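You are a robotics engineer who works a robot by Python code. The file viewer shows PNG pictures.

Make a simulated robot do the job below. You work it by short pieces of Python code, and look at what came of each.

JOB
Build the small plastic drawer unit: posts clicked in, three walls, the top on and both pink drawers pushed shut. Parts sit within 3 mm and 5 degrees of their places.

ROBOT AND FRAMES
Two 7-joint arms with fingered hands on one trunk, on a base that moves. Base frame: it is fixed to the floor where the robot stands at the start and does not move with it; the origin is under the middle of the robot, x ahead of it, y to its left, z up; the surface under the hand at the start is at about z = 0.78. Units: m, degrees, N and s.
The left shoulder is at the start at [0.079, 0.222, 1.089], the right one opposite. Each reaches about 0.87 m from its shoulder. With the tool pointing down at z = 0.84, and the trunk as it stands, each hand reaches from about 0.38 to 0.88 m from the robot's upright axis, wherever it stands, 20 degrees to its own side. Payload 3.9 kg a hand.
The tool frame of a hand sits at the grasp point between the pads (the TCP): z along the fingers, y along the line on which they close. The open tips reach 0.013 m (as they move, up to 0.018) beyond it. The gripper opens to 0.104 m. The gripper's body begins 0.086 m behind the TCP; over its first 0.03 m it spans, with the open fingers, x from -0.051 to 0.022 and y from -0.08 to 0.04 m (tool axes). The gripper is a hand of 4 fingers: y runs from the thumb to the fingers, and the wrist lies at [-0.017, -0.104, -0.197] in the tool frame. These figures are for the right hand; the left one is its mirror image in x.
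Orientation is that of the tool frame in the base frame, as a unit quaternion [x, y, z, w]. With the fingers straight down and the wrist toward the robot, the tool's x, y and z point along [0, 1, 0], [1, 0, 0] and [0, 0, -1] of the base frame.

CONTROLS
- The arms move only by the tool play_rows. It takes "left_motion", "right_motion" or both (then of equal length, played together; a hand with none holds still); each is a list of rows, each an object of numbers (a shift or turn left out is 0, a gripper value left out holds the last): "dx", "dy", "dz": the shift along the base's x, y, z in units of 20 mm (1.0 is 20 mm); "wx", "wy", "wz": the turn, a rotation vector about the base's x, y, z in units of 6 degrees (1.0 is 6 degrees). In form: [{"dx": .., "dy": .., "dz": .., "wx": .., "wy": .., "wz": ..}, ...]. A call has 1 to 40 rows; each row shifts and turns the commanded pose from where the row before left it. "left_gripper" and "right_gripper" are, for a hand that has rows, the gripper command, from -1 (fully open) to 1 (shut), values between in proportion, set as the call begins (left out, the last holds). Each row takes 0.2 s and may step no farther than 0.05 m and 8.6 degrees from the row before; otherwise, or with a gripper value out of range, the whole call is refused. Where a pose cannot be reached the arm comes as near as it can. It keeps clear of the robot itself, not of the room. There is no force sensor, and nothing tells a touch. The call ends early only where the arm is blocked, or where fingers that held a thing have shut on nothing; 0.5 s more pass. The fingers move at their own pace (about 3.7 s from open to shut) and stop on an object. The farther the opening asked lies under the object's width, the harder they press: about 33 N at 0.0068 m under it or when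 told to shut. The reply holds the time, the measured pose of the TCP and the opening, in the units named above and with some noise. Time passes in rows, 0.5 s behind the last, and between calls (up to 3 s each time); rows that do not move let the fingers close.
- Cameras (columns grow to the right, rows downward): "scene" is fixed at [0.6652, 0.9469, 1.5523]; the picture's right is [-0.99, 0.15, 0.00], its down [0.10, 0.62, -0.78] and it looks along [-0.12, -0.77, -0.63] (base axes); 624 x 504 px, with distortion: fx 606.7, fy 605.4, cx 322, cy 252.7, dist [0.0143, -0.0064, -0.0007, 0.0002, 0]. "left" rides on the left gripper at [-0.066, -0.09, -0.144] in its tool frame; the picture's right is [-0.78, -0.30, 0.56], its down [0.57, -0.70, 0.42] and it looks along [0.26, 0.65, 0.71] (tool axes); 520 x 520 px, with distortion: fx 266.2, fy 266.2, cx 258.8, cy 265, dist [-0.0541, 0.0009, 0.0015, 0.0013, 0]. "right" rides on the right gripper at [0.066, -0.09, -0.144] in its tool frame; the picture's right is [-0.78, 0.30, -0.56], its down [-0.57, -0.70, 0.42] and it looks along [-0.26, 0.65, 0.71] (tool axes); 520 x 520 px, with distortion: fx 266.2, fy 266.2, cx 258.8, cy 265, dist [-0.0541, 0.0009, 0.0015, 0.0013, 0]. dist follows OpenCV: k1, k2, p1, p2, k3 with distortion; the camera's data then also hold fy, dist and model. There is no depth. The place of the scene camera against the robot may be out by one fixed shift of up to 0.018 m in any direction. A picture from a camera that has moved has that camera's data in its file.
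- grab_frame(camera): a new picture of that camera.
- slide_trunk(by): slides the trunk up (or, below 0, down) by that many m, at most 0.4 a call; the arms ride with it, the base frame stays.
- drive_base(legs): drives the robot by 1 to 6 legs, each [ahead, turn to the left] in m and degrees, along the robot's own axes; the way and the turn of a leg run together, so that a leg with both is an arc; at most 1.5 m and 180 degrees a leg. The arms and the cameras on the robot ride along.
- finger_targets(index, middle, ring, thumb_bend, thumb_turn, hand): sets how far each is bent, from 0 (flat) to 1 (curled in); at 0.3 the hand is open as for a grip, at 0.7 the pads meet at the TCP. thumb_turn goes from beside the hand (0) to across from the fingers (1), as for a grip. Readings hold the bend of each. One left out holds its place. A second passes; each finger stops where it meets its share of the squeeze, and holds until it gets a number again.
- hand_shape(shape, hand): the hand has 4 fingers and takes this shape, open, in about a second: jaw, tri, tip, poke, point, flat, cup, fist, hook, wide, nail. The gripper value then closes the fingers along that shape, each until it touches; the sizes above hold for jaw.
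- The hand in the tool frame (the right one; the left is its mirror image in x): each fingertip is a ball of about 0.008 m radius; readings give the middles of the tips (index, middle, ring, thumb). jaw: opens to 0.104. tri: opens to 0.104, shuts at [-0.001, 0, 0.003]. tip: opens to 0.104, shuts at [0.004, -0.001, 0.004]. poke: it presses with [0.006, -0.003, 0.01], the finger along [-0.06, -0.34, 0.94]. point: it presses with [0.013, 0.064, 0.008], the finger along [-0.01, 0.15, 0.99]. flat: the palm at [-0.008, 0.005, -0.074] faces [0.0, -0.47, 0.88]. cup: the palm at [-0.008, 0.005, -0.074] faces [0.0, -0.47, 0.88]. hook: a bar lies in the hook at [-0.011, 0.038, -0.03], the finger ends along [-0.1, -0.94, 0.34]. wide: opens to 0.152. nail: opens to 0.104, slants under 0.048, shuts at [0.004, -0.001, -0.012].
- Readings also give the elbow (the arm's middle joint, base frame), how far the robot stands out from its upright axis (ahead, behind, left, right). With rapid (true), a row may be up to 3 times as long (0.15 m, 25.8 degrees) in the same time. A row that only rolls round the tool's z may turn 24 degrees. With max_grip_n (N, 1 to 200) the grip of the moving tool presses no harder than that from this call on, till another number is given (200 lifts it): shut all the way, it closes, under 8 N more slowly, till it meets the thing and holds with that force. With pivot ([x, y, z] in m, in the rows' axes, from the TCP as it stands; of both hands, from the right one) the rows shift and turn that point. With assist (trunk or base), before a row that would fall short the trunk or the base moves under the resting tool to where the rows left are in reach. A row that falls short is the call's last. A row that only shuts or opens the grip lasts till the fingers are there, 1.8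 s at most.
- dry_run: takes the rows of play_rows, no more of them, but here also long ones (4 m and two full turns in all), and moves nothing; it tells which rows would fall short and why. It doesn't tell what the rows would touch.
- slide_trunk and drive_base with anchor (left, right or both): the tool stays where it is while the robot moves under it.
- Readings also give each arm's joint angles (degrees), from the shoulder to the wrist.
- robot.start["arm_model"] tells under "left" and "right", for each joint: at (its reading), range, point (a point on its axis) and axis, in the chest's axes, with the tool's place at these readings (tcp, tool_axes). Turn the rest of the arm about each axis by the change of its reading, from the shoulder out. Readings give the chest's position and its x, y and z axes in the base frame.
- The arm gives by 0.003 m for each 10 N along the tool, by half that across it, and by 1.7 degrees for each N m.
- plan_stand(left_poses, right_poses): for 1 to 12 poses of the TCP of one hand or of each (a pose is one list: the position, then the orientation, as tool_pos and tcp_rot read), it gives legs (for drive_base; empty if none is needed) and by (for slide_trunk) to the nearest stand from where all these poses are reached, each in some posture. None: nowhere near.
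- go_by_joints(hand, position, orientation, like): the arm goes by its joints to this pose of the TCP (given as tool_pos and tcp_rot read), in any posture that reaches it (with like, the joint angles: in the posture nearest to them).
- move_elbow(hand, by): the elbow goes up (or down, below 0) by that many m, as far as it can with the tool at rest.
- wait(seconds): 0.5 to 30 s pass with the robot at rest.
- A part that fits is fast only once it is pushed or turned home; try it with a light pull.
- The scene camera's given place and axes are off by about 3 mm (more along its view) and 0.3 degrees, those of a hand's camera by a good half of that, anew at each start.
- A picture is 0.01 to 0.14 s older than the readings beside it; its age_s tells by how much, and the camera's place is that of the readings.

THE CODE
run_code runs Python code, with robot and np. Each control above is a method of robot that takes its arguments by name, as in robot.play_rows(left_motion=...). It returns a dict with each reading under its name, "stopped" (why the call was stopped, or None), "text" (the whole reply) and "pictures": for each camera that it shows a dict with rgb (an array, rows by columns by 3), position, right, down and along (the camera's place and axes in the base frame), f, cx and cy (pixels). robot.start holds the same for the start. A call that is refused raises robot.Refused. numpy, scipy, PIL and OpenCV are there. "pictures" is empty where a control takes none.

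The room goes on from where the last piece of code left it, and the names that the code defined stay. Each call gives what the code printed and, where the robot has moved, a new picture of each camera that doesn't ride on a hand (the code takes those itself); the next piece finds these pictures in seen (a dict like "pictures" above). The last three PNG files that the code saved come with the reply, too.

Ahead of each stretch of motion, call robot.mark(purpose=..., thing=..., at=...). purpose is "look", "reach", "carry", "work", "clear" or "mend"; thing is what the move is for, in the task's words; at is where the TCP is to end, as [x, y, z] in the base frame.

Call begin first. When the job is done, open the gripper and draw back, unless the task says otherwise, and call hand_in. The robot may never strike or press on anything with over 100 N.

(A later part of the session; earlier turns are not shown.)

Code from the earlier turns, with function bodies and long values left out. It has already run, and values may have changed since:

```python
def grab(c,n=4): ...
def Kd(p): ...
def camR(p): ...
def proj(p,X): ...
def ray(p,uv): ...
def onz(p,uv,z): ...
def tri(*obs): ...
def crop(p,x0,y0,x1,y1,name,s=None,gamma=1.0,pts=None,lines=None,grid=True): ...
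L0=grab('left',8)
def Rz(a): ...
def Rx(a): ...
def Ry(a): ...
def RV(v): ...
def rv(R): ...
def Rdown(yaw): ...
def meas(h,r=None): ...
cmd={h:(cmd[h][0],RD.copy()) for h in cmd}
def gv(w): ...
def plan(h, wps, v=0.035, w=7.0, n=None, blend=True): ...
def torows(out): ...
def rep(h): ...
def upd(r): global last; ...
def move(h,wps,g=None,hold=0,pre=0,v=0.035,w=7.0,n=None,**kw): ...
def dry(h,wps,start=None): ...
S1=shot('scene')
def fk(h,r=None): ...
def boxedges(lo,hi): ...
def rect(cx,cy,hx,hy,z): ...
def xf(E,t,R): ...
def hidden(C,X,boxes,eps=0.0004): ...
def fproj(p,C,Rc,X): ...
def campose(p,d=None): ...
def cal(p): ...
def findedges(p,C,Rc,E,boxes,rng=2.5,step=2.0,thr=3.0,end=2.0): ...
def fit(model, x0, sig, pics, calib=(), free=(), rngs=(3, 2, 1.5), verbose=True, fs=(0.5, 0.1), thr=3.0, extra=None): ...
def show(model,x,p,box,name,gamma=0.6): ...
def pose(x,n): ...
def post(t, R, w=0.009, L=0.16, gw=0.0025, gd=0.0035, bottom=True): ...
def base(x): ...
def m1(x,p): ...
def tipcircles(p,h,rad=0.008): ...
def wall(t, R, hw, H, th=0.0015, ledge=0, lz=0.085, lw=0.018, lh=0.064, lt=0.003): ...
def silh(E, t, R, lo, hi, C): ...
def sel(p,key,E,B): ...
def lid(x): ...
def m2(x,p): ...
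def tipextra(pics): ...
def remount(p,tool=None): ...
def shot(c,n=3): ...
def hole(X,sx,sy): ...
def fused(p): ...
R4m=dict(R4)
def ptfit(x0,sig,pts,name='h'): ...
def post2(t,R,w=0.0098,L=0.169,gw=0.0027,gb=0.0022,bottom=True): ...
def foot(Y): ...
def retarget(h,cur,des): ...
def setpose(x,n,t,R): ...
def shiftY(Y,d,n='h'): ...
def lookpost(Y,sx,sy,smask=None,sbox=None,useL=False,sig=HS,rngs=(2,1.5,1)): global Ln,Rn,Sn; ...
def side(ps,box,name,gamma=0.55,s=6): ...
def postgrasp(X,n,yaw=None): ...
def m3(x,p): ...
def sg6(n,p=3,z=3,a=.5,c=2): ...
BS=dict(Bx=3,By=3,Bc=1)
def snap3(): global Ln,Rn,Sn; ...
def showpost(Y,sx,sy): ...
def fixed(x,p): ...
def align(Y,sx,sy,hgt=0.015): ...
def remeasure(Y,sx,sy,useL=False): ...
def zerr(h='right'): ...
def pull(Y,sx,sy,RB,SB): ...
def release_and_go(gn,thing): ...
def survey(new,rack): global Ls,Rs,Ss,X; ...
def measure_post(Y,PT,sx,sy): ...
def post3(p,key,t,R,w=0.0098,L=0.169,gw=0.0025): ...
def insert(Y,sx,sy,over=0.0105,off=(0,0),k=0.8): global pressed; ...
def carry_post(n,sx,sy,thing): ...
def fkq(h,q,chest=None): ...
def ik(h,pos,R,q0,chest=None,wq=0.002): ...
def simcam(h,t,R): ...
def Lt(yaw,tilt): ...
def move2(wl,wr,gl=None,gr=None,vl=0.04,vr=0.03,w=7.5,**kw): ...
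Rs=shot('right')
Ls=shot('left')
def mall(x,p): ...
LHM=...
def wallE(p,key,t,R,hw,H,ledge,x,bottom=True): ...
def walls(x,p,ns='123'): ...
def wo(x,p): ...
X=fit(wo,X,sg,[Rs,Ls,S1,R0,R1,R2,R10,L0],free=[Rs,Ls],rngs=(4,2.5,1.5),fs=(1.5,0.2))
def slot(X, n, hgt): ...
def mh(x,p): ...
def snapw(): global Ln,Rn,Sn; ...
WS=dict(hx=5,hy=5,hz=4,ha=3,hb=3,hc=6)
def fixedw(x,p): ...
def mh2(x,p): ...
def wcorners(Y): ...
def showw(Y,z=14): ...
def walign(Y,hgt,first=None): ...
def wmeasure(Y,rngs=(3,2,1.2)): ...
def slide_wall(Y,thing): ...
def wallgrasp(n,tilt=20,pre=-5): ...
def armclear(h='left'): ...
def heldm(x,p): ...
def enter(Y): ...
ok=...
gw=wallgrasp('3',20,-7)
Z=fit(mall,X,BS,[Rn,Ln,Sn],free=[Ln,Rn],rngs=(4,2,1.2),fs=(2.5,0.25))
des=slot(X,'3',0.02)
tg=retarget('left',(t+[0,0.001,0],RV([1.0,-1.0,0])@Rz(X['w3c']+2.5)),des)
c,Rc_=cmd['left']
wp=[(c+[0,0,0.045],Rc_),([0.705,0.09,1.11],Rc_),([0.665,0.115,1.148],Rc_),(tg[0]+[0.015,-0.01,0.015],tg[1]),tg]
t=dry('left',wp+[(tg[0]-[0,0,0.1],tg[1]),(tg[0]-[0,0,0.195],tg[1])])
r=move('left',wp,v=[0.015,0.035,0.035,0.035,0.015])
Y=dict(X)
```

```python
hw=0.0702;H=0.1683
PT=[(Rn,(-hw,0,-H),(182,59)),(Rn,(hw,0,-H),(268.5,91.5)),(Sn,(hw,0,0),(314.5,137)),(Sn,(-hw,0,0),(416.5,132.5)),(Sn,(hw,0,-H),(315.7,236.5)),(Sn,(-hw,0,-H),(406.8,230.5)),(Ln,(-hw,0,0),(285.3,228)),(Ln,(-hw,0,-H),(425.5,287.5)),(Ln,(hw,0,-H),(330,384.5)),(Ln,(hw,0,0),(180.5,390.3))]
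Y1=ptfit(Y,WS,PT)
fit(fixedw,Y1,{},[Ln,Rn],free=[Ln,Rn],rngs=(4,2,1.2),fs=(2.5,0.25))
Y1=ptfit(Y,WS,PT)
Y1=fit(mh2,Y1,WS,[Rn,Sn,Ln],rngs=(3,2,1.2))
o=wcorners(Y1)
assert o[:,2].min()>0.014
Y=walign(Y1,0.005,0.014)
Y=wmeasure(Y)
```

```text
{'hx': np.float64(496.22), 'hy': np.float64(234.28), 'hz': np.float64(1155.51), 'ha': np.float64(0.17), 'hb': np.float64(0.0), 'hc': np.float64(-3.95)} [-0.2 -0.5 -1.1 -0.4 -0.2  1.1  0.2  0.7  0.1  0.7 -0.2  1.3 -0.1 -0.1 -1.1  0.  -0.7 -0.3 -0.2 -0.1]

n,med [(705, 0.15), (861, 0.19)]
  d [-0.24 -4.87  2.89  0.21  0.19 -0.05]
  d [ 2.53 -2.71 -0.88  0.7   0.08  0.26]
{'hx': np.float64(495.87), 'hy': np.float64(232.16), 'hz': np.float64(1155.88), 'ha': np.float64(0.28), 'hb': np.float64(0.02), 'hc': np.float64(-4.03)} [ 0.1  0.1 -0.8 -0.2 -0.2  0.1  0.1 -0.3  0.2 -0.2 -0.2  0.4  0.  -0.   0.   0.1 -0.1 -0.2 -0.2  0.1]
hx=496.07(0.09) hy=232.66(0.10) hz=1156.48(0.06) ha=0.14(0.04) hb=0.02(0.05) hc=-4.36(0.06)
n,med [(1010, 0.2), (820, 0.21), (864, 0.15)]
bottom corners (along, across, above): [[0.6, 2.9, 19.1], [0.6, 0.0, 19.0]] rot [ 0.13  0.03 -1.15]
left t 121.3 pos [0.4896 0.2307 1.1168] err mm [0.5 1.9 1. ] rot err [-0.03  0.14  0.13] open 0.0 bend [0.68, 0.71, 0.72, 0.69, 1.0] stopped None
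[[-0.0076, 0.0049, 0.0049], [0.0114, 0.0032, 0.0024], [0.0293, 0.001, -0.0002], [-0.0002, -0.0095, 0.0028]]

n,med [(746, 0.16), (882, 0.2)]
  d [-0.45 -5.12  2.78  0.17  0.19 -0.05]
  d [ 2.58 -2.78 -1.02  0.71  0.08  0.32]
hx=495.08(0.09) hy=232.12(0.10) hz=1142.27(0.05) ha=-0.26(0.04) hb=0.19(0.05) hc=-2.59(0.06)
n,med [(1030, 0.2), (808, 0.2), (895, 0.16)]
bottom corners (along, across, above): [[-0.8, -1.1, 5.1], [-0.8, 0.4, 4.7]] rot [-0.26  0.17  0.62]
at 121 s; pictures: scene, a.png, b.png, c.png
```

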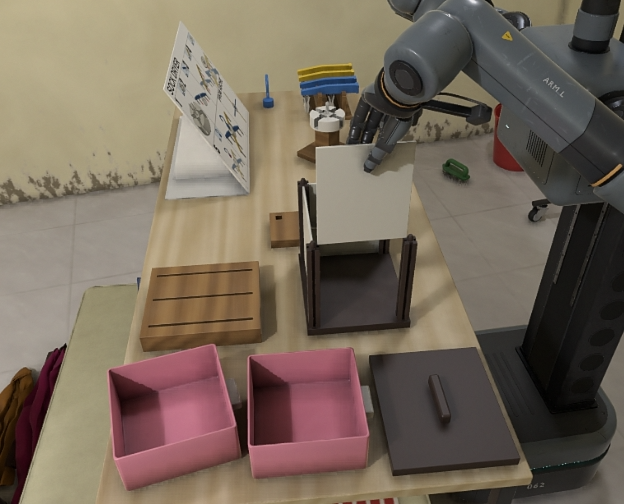

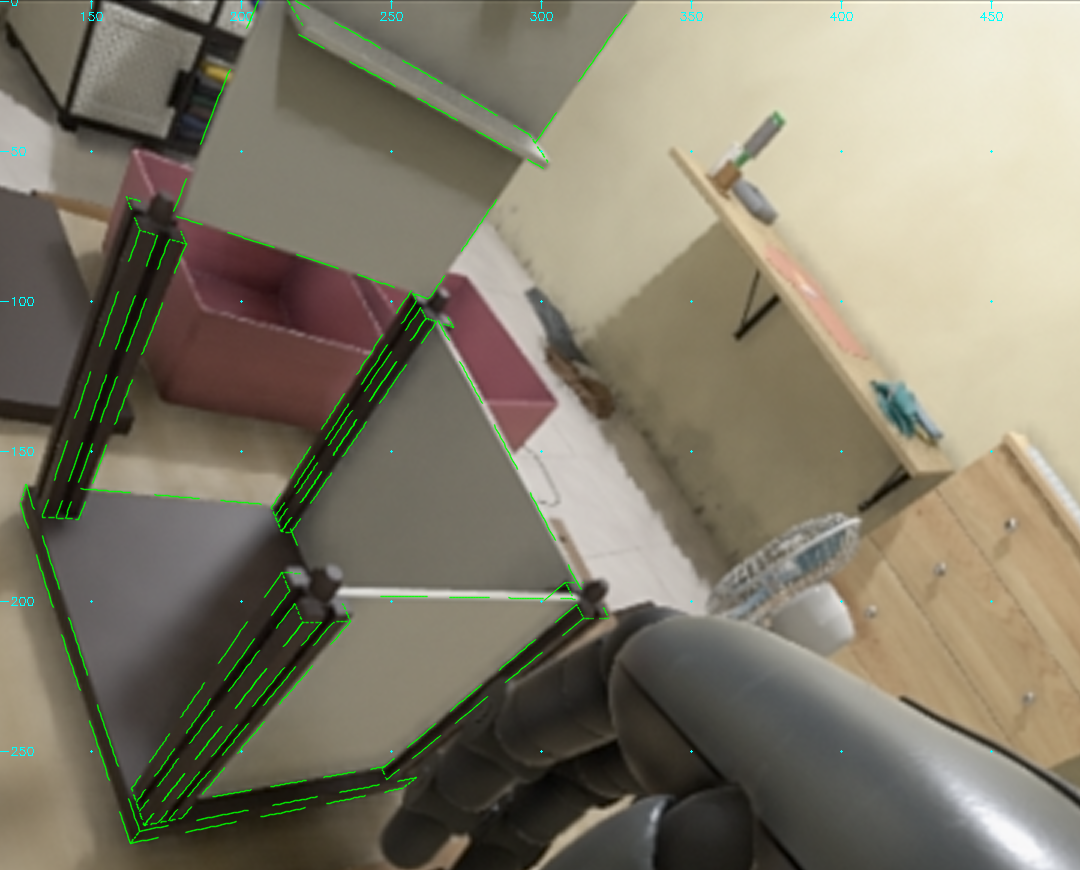

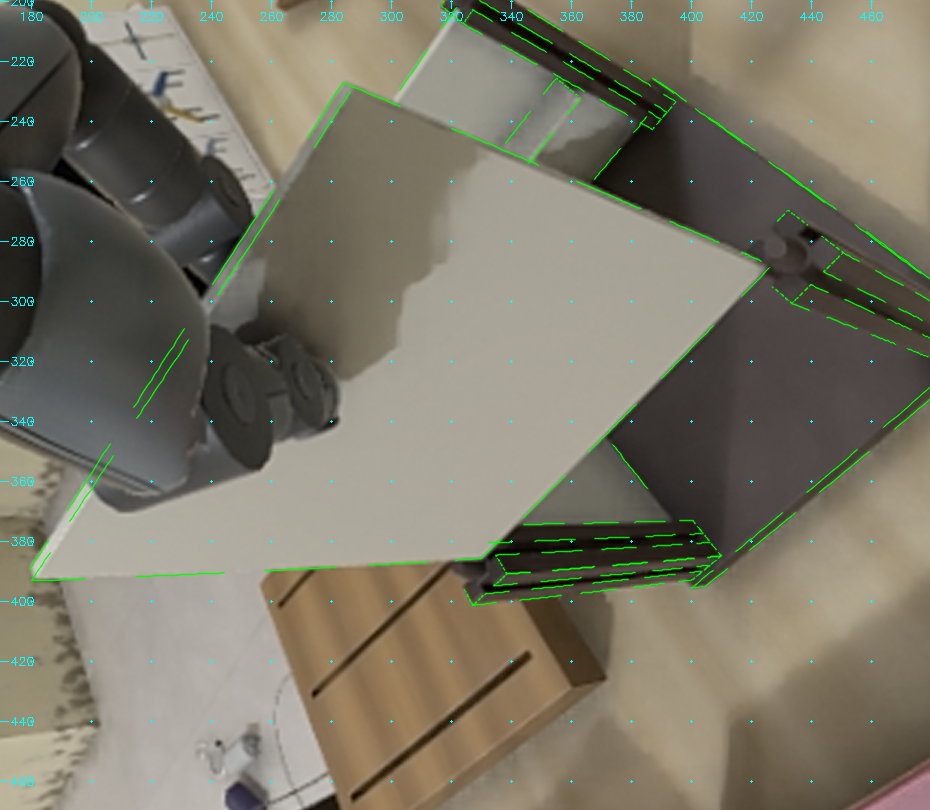

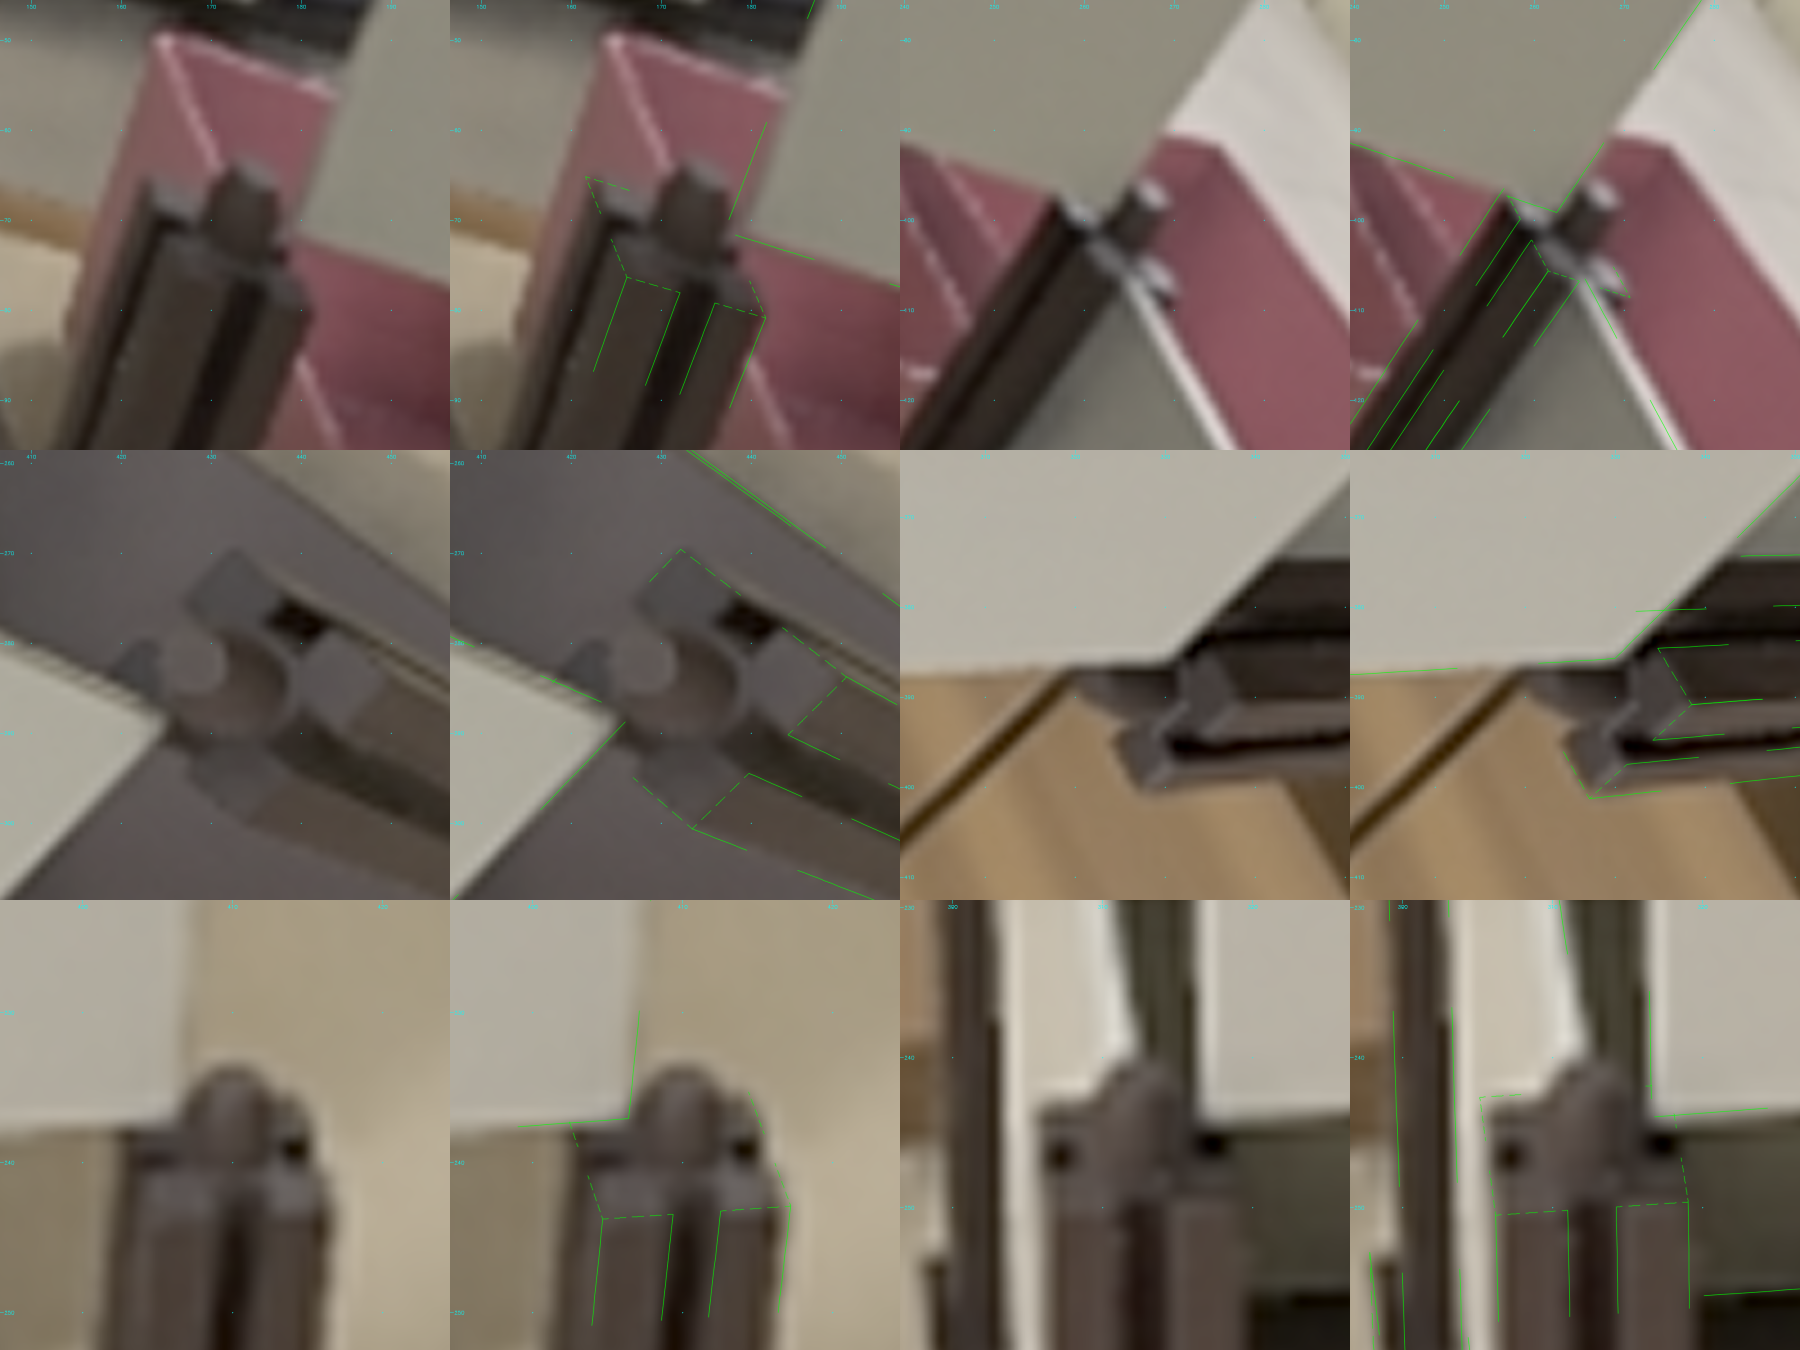

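```python
Y,ok=enter(Y);print(ok)
if ok:
    ok=slide_wall(Y,'second side wall')
    if ok: Y=wmeasure(Y,rngs=(4,2,1.2))
```

```text
left t 122.8 pos [0.4896 0.2299 1.1055] err mm [ 0.2  1.4 -1.1] rot err [-0.16  0.17 -0.05] open 0.0 bend [0.68, 0.71, 0.72, 0.69, 1.0] stopped None
[[-0.0076, 0.0049, 0.0049], [0.0114, 0.0032, 0.0024], [0.0293, 0.001, -0.0002], [-0.0002, -0.0095, 0.0028]] load 1.045392373982601

n,med [(596, 0.23), (865, 0.16)]
  d [ 0.47 -4.15  7.24  0.12 -0.07 -0.17]
  d [-1.84  0.46  4.03  0.12 -0.19 -0.06]
hx=495.93(0.09) hy=228.58(0.10) hz=1131.68(0.06) ha=0.66(0.07) hb=0.10(0.05) hc=-2.81(0.08)
n,med [(1030, 0.15), (795, 0.19), (637, 0.2)]
bottom corners (along, across, above): [[0.4, -1.6, -5.6], [0.4, -0.6, -5.9]] rot [0.66 0.13 0.39]
bottom corners (along, across, above): [[0.4, -1.6, -5.6], [0.4, -0.6, -5.9]] rot [0.66 0.13 0.39]
True
left t 124.0 pos [0.4892 0.2307 1.0764] err mm [-0.2  2.2 -0.2] rot err [-0.16  0.17 -0.05] open 0.0 bend [0.69, 0.71, 0.72, 0.69, 1.0] stopped None
load 0.1880067683666109 [0.1714, 0.4945, 1.1434]
left t 126.3 pos [0.4902 0.2301 0.9404] err mm [0.8 1.6 1. ] rot err [-0.17  0.06 -0.04] open 0.0 bend [0.69, 0.71, 0.72, 0.69, 1.0] stopped None
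load 1.5857929242452107 [0.1487, 0.5015, 1.1271] [[-0.0076, 0.0049, 0.0049], [0.0117, 0.003, 0.0033], [0.0293, 0.001, -0.0002], [0.0, -0.01, 0.0029]]

n,med [(645, 0.31), (727, 0.15)]
  d [ 1.24 -3.03  6.05 -0.08  0.31  0.04]
  d [-2.33  0.41  3.86  0.14 -0.26 -0.07]
hx=495.25(0.47) hy=229.55(0.14) hz=967.37(0.09) ha=-0.10(0.09) hb=0.63(0.11) hc=-2.17(0.14)
n,med [(836, 0.15), (697, 0.23), (624, 0.28)]
bottom corners (along, across, above): [[-1.8, -3.8, -169.3], [-1.8, -1.2, -170.8]] rot [-0.13  0.62  1.03]
at 126 s; pictures: scene, a.png, b.png, c.png
```

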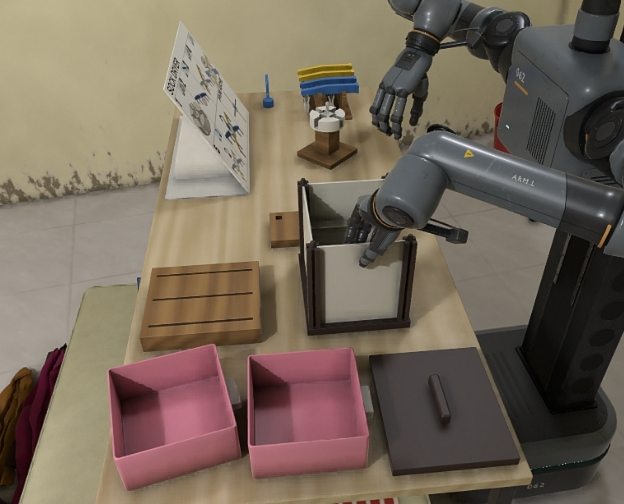

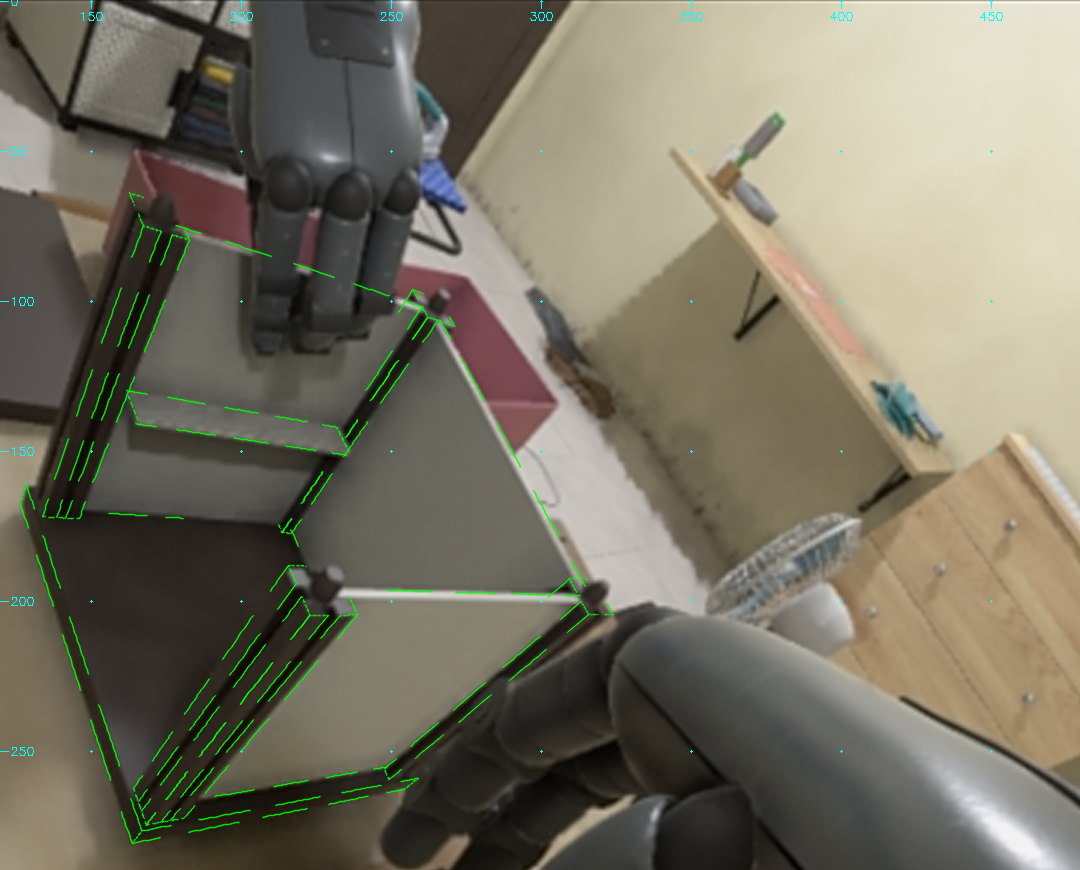

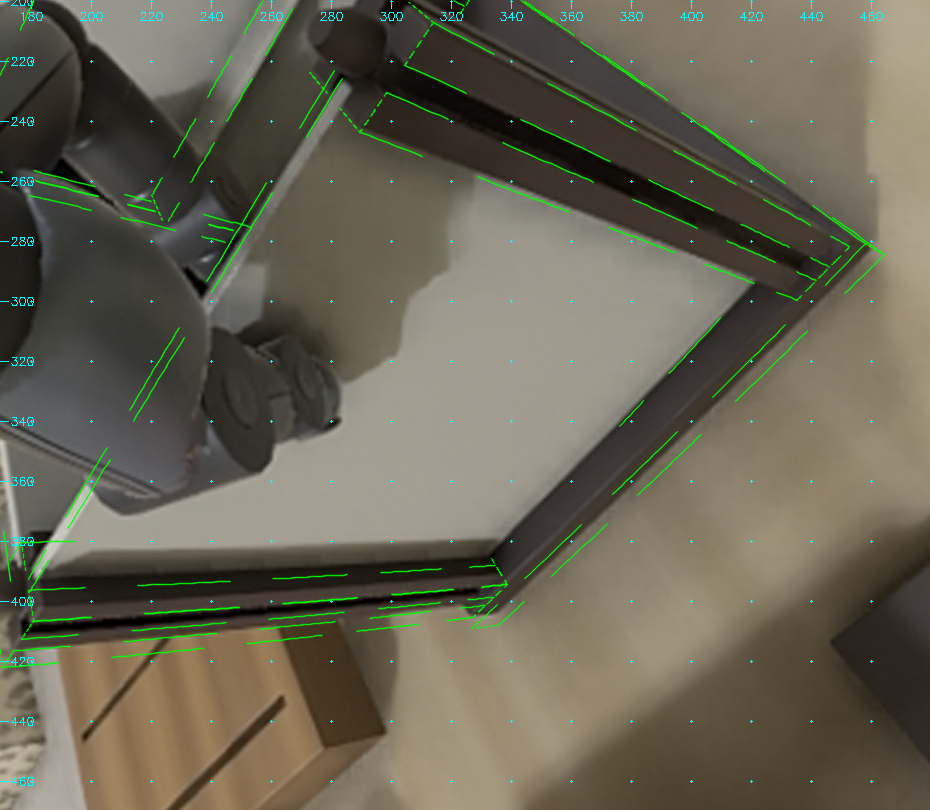

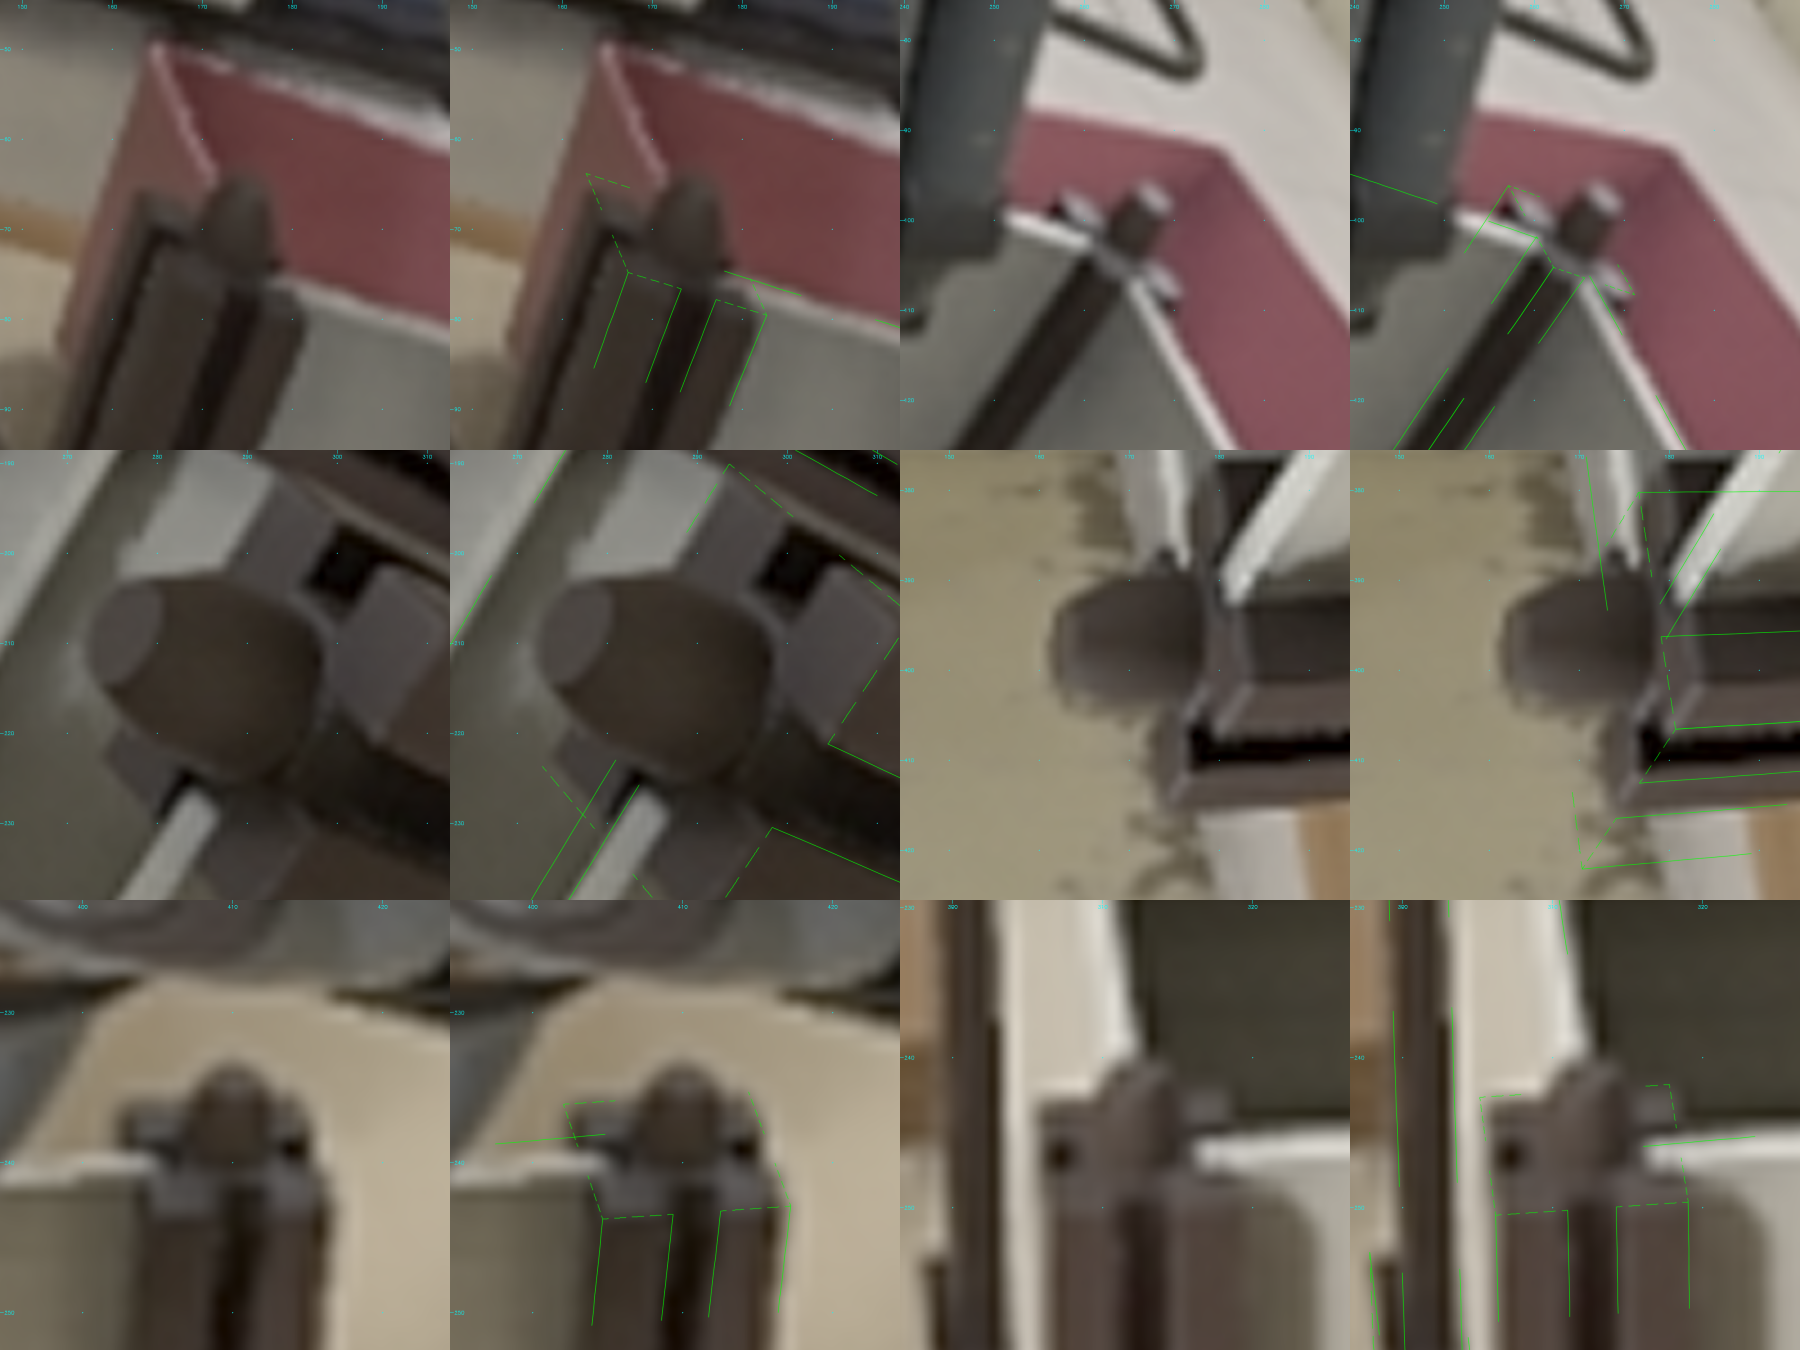

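```python
inwalls=['1','2','3']
def lid2(x,p=None):
    E,B=lid(x);t,R=pose(x,'T');lo,hi=[-x['Hx']/1000,-x['Hy']/1000,0],[x['Hx']/1000,x['Hy']/1000,x['Hz']/1000]
    e=list(xf(boxedges(lo,hi),t,R));b=[(t,R,lo,hi)]
    return E+sel(p,'lh',e,b),B+b
def drawer(x,n,p):
    t,R=pose(x,n);a,b,h,th=x['Dx']/1000,x['Dy']/1000,x['Dh']/1000,0.0025
    lo,hi=[-a,-b,0],[a,b,h];e=list(xf(boxedges(lo,hi),t,R));E=sel(p,'dr'+n,e,[(t,R,lo,hi)])
    E=[(u+(v-u)*.04,v+(u-v)*.04) for u,v in E if abs((R.T@(v-u))[2])<1e-6]
    B=[(t,R,[-a,-b,0],[a,b,th]),(t,R,[-a,-b,0],[-a+th,b,h]),(t,R,[a-th,-b,0],[a,b,h]),(t,R,[-a,-b,0],[a,-b+th,h]),(t,R,[-a,b-th,0],[a,b,h])]
    l2,h2=[-a-x['Gx']/1000,-x['Gy']/1000,x['Gz']/1000-x['Gt']/1000],[-a,x['Gy']/1000,x['Gz']/1000]
    if p.get('handle',1):E+=sel(p,'dh'+n,list(xf(boxedges(l2,h2),t,R)),[(t,R,l2,h2)])
    return E,B+[(t,R,l2,h2)]
def md(x,p):
    E,B=lid2(x,p)
    for n in 'AD':
        e,b=drawer(x,n,p);E+=e;B+=b
    if p is Rs:B+=heldm(x,p)[1]
    B+=walls(x,p)[1]
    return E,B
Rs['inwalls']=[]
s1=cal(S1)
print(onz(s1,[(247.5,355),(352.5,347.7),(248.3,446.3),(369,435.5)],0.86));print(onz(s1,[(107,369.3),(214.5,344),(114.5,459),(235.3,425.7)],0.86))
print(tri((s1,(247.5,355)),(cal(L0),(313.7,258.5))),tri((s1,(433.3,374.3)),(cal(L0),(383,433))))
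X.update(Hx=7,Hy=38,Hz=22,Dx=80,Dy=80,Dh=76,Gx=16,Gy=25,Gz=50,Gt=10,Ax=609,Ay=414,Az=783.5,Ac=-3.6,Dc=9,Dz=783.5)
```

```text
[[0.6874 0.3362 0.86  ]
 [0.5294 0.3475 0.86  ]
 [0.6964 0.4931 0.86  ]
 [0.5385 0.5026 0.86  ]]
[[0.892  0.3302 0.86  ]
 [0.7357 0.3057 0.86  ]
 [0.8656 0.4838 0.86  ]
 [0.7115 0.4588 0.86  ]]
(array([0.6871, 0.3347, 0.8579]), [array([0.2, 0.2]), array([-0. , -0.2])]) (array([0.408 , 0.3821, 0.8156]), [array([0.2, 0. ]), array([-0. , -0.3])])
at 126 s; pictures: none, as the robot has not moved
```

```python
def md(x,p):
    E,B=lid2(x,p)
    for n in 'AC':
        e,b=drawer(x,n,p);E+=e;B+=b
    if p is Rs:B+=heldm(x,p)[1]
    B+=walls(x,p)[1]
    return E,B
X.update(Ax=612.8,Ay=418.5,Ac=-3.6,Cx=801,Cy=393.3,Cc=9.3,Cz=783.5,Dh=75,Hz=19)
sg=dict(Hx=2,Hy=3,Hz=3,Dx=2,Dy=2,Dh=3,Gx=3,Gy=3,Gz=5,Gt=3,Ax=3,Ay=3,Ac=1,Cx=3,Cy=3,Cc=1,Tx=2,Ty=2,Tz=2,Tc=1,Thx=1,Thy=1,Tth=2,Az=.5,Cz=.5)
X=fit(md,X,sg,[S1,L0,R4m,Rs],rngs=(4,2.5,1.5))
show(md,X,R4m,(0,70,260,420),'a',0.8);show(md,X,S1,(100,335,530,500),'b',0.8);show(md,X,Rs,(30,30,320,170),'c',0.8)
```

```text
Tx=410.34(0.05) Ty=419.27(0.05) Tz=795.72(0.10) Tc=-3.39(0.04) Thx=89.47(0.06) Thy=104.43(0.06) Tth=15.10(0.21) Hx=6.47(0.11) Hy=38.96(0.30) Hz=14.75(0.51) Dx=80.21(0.06) Dy=79.56(0.08) Dh=75.53(0.27) Gx=15.77(0.19) Gy=23.99(0.25) Gz=51.84(0.33) Gt=12.03(0.82) Ax=613.07(0.07) Ay=417.43(0.08) Az=781.46(0.20) Ac=-3.33(0.07) Cx=802.60(0.09) Cy=391.17(0.08) Cc=9.42(0.08) Cz=781.51(0.21)
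n,med [(642, 0.19), (386, 0.21), (262, 0.27), (350, 0.31)]
at 126 s; pictures: a.png, b.png, c.png
```

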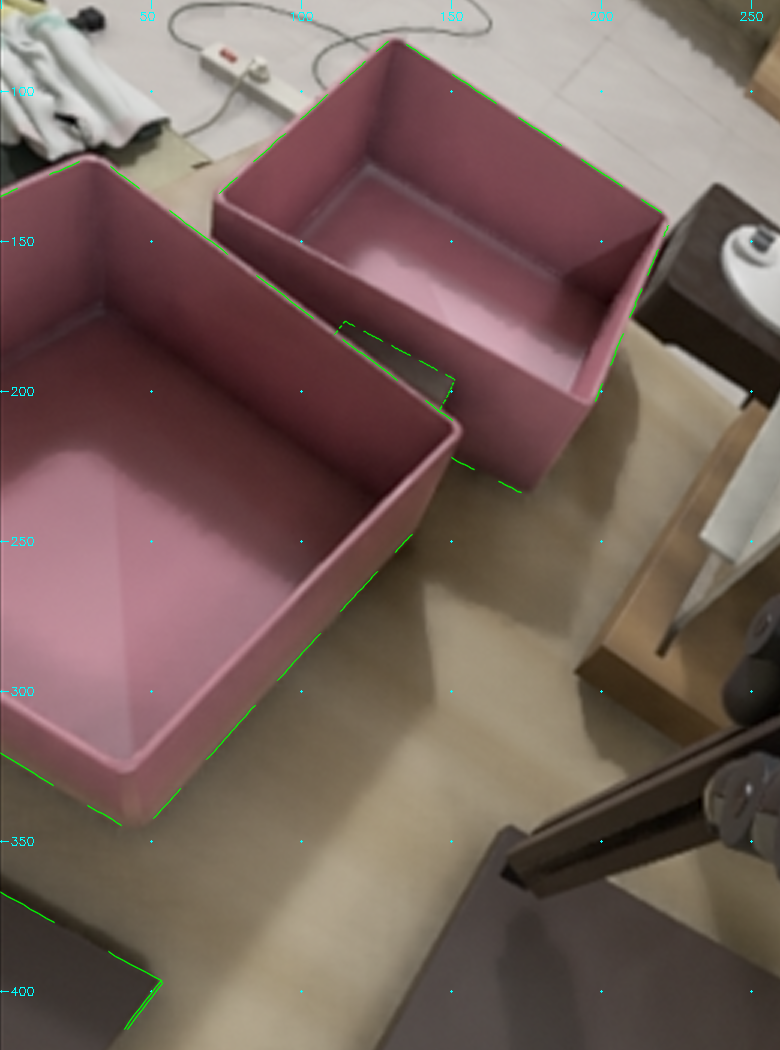

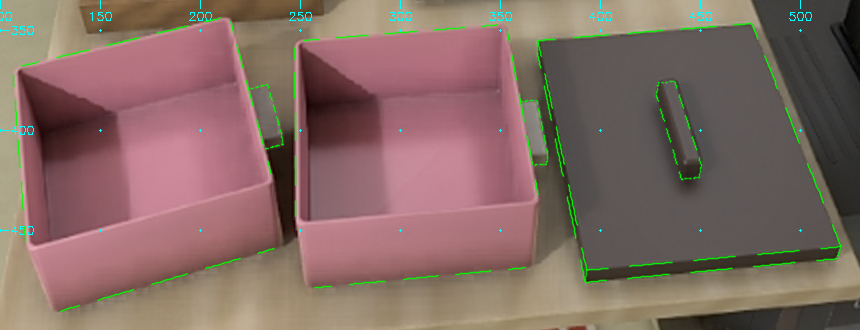

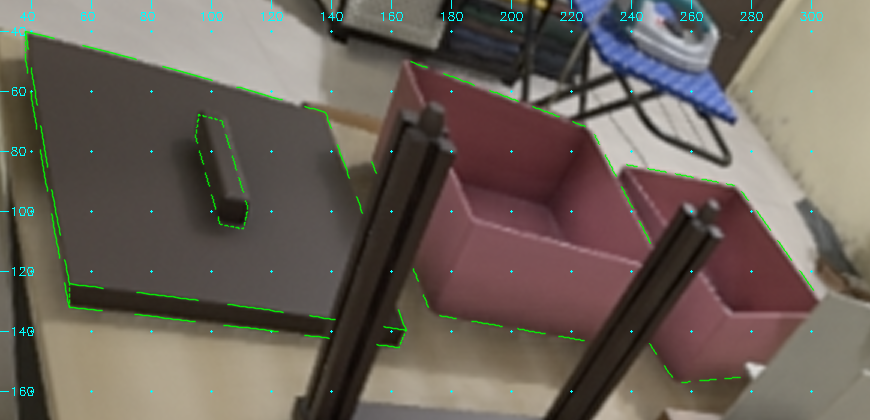

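```python
c,Rc_=cmd['left'];RT=Rdown(X['Tc'])
gt=(np.array([X['Tx']/1000,X['Ty']/1000-0.001,0.812]),RT)
wp=[(c+[-0.005,0,0.062],Rc_),(c+[-0.012,0.025,0.08],Rz(8)@Rc_),([0.42,0.39,0.99],Rz(-12)@RT),([0.411,0.417,0.92],RT),(gt[0]+[0,0,0.03],RT)]
top=pose(X,'B')[0]+[0,0,0.17]
t=dry('left',wp+[gt,(gt[0]+[0,0,0.22],RT),(top+[0,0,0.06],RT),(top+[0,0,0.02],RT)]);print(t);assert t.startswith('every')
robot.mark(purpose='clear',thing='second side wall',at=list(wp[0][0]))
r=robot.hand_shape(shape='tri',hand='left');upd(r);rep('left');print(r['left_fingertips'])
assert r['left_opening']>0.03
robot.mark(purpose='reach',thing='top',at=list(gt[0]))
r=move('left',wp,v=[0.02,0.03,0.04,0.035,0.025],g=gv(0.04));print(r['left_fingertips'],r['left_elbow'],r['left_joint angles'],fk('left')[0]-cmd['left'][0])
snapw();Ln['mask']=LHM;Ln['d']=np.array([0,-2.,0,0,0,0])
def md2(x,p):
    E,B=lid2(x,p)
    for n in p.get('drawers','AC'):
        e,b=drawer(x,n,p);E+=e;B+=b
    a=heldm(x,p)
    return E+a[0],B+a[1]
show(md2,X,Ln,(0,0,520,520),'a',0.7);show(md2,X,Rn,(30,0,330,290),'b',0.7);crop(cal(Sn),380,330,500,450,'c',gamma=0.7,lines=tipcircles(Sn,'left'))
```

```text
every row is in reach
left fingertips at the last pose, as now bent (base frame): [[0.495, 0.133, 0.984], [0.494, 0.151, 0.986], [0.493, 0.169, 0.988], [0.48, 0.141, 0.985]]
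left t 127.2 pos [0.4892 0.2297 0.9396] err mm [-0.2  1.2  0.2] rot err [-0.03  0.16 -0.14] open 0.0974 bend [0.34, 0.34, 0.93, 0.32, 0.98] stopped None
[[-0.0114, 0.0533, 0.0058], [0.0115, 0.0535, 0.0045], [0.0305, -0.0084, -0.0495], [0.0014, -0.0571, 0.0022]]
left t 132.8 pos [0.4096 0.419  0.843 ] err mm [-0.7  0.7  1. ] rot err [-0.   -0.16  0.07] open 0.04 bend [0.55, 0.55, 0.95, 0.55, 1.0] stopped None
[[-0.009, 0.0282, 0.0044], [0.0108, 0.0285, 0.004], [0.0299, -0.0072, -0.0544], [0.0006, -0.0286, 0.0025]] [0.0237, 0.4592, 1.251] [39.6, 132.9, -79.1, 140.2, 47.8, -12.2, 58.4] [0.0001 0.0011 0.0007]
at 133 s; pictures: scene, a.png, b.png, c.png
```

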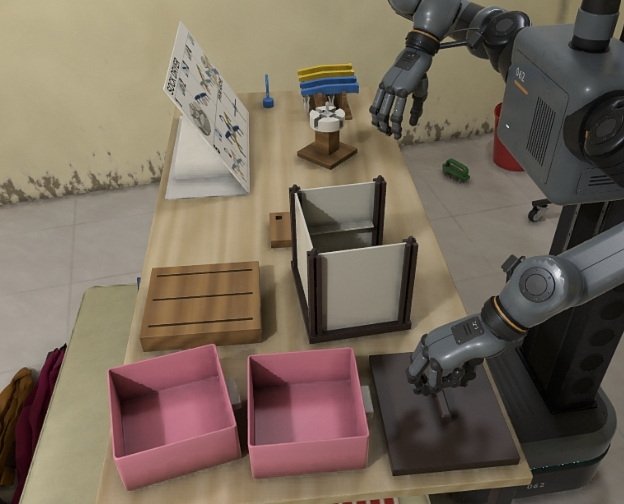

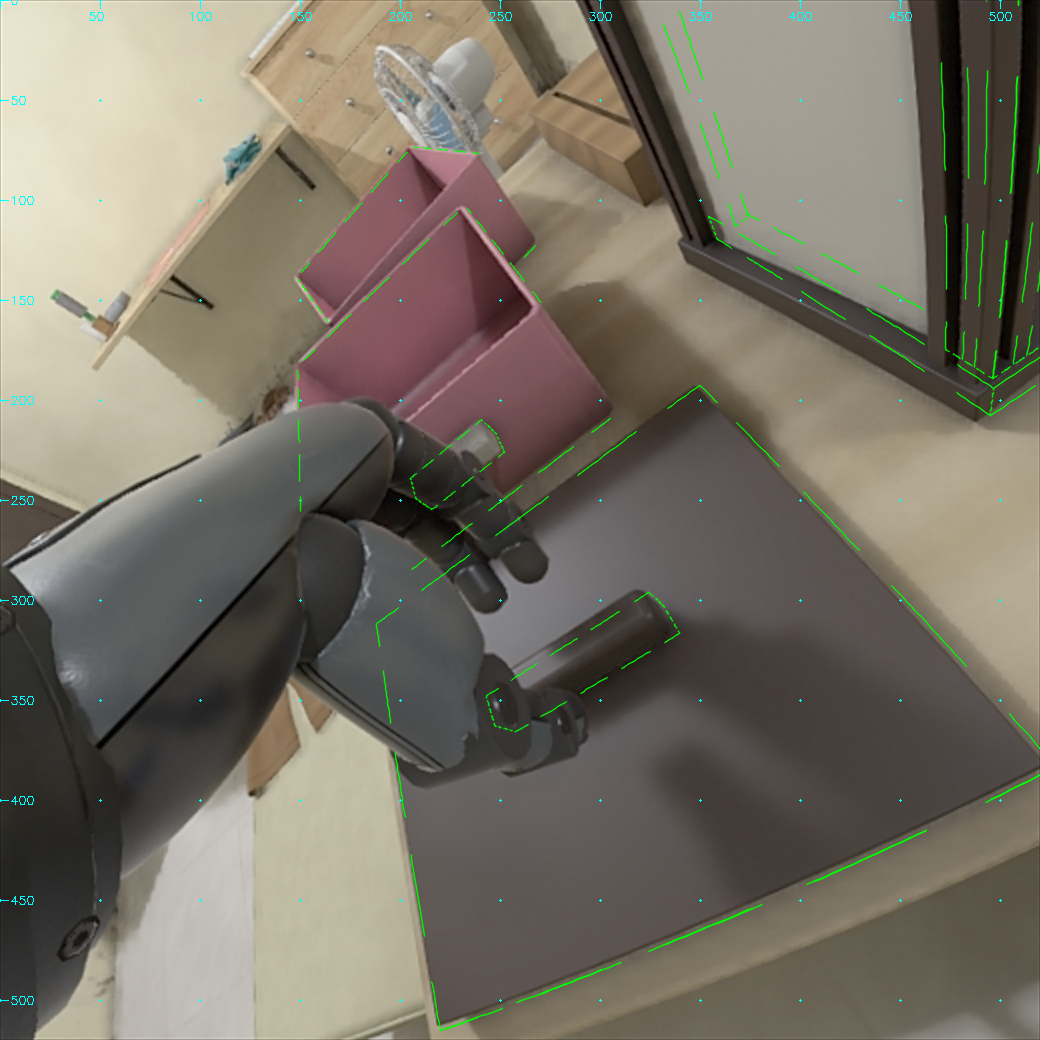

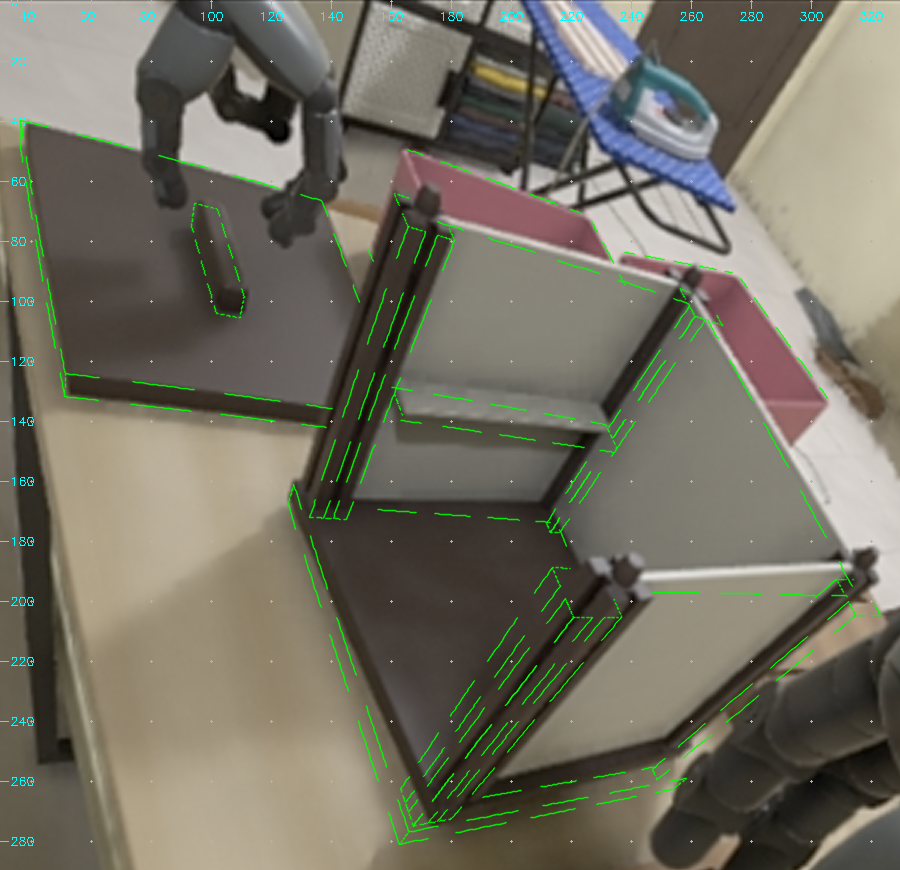

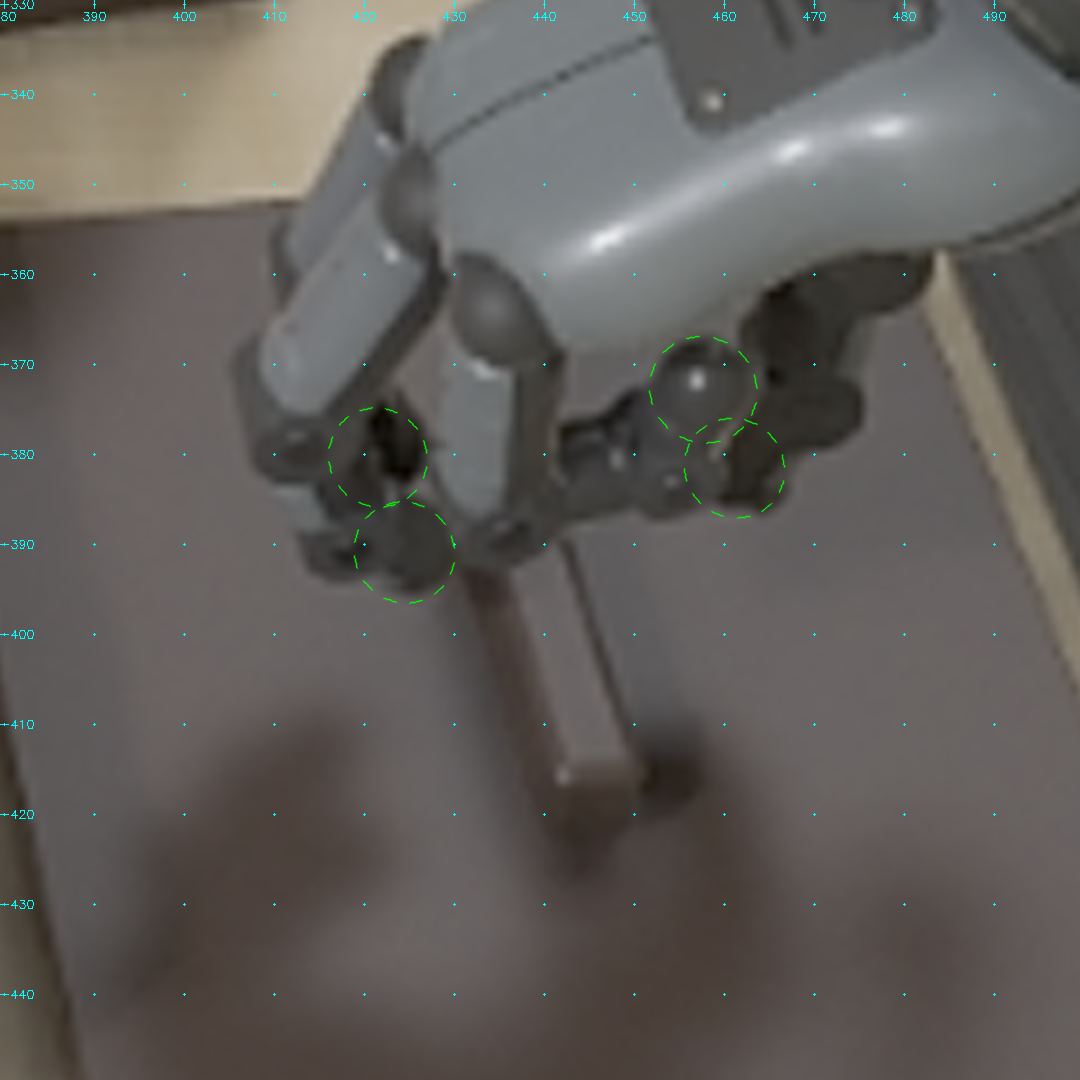

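```python
sn=cal(Sn)
P=onz(sn,[(309.7,338),(410.5,321.5)],0.799);print(P)
Sn['mask']=[[(404,345),(500,250),(624,210),(624,300),(490,390),(404,400)]]
def bpt(sx,sy,z,hx=None,hy=None): return (sx*(hx or X['sx'])/1000,sy*(hy or X['sy'])/1000,z)
Z=ptfit(X,dict(Bx=30,By=30,Bc=10),[(Rn,bpt(-1,-1,0.18),(240,186.5)),(Rn,bpt(1,-1,0.18),(319,184)),(Rn,bpt(1,1,0.18),(261.5,89.5)),(Rn,bpt(-1,1,0.18),(173,62.5))],name='B')
Z=fit(heldm,Z,BS,[Rn,Sn],rngs=(4,2.5,1.5))
Z=fit(md2,Z,dict(BS,Hz=4,Hx=1,Hy=2),[Rn,Sn,Ln],free=[Ln,Rn],rngs=(4,2.5,1.5),fs=(2,0.2))
show(md2,Z,Ln,(100,0,520,520),'a',0.7);show(md2,Z,Rn,(30,0,330,290),'b',0.7);show(md2,Z,Sn,(270,160,440,360),'c',0.7)
```

```text
[[0.5834 0.2602 0.799 ]
 [0.4062 0.2502 0.799 ]]
{'Bx': np.float64(497.65), 'By': np.float64(150.31), 'Bc': np.float64(1.36)} [-0.1  0.3  2.3  0.1  1.  -1.  -0.3 -1.3]
Bx=499.77(0.05) By=151.61(0.05) Bc=1.83(0.02)
n,med [(961, 0.26), (871, 0.44)]
Bx=499.02(0.05) By=151.62(0.06) Bc=2.04(0.02) Hx=6.57(0.14) Hy=38.79(0.16) Hz=19.93(0.30)
n,med [(1245, 0.19), (1416, 0.27), (780, 0.2)]
  d [ 1.7  -2.11 -1.    0.09  0.05 -0.03]
  d [-0.28  1.19  1.04  0.02 -0.11  0.15]
at 133 s; pictures: a.png, b.png, c.png
```

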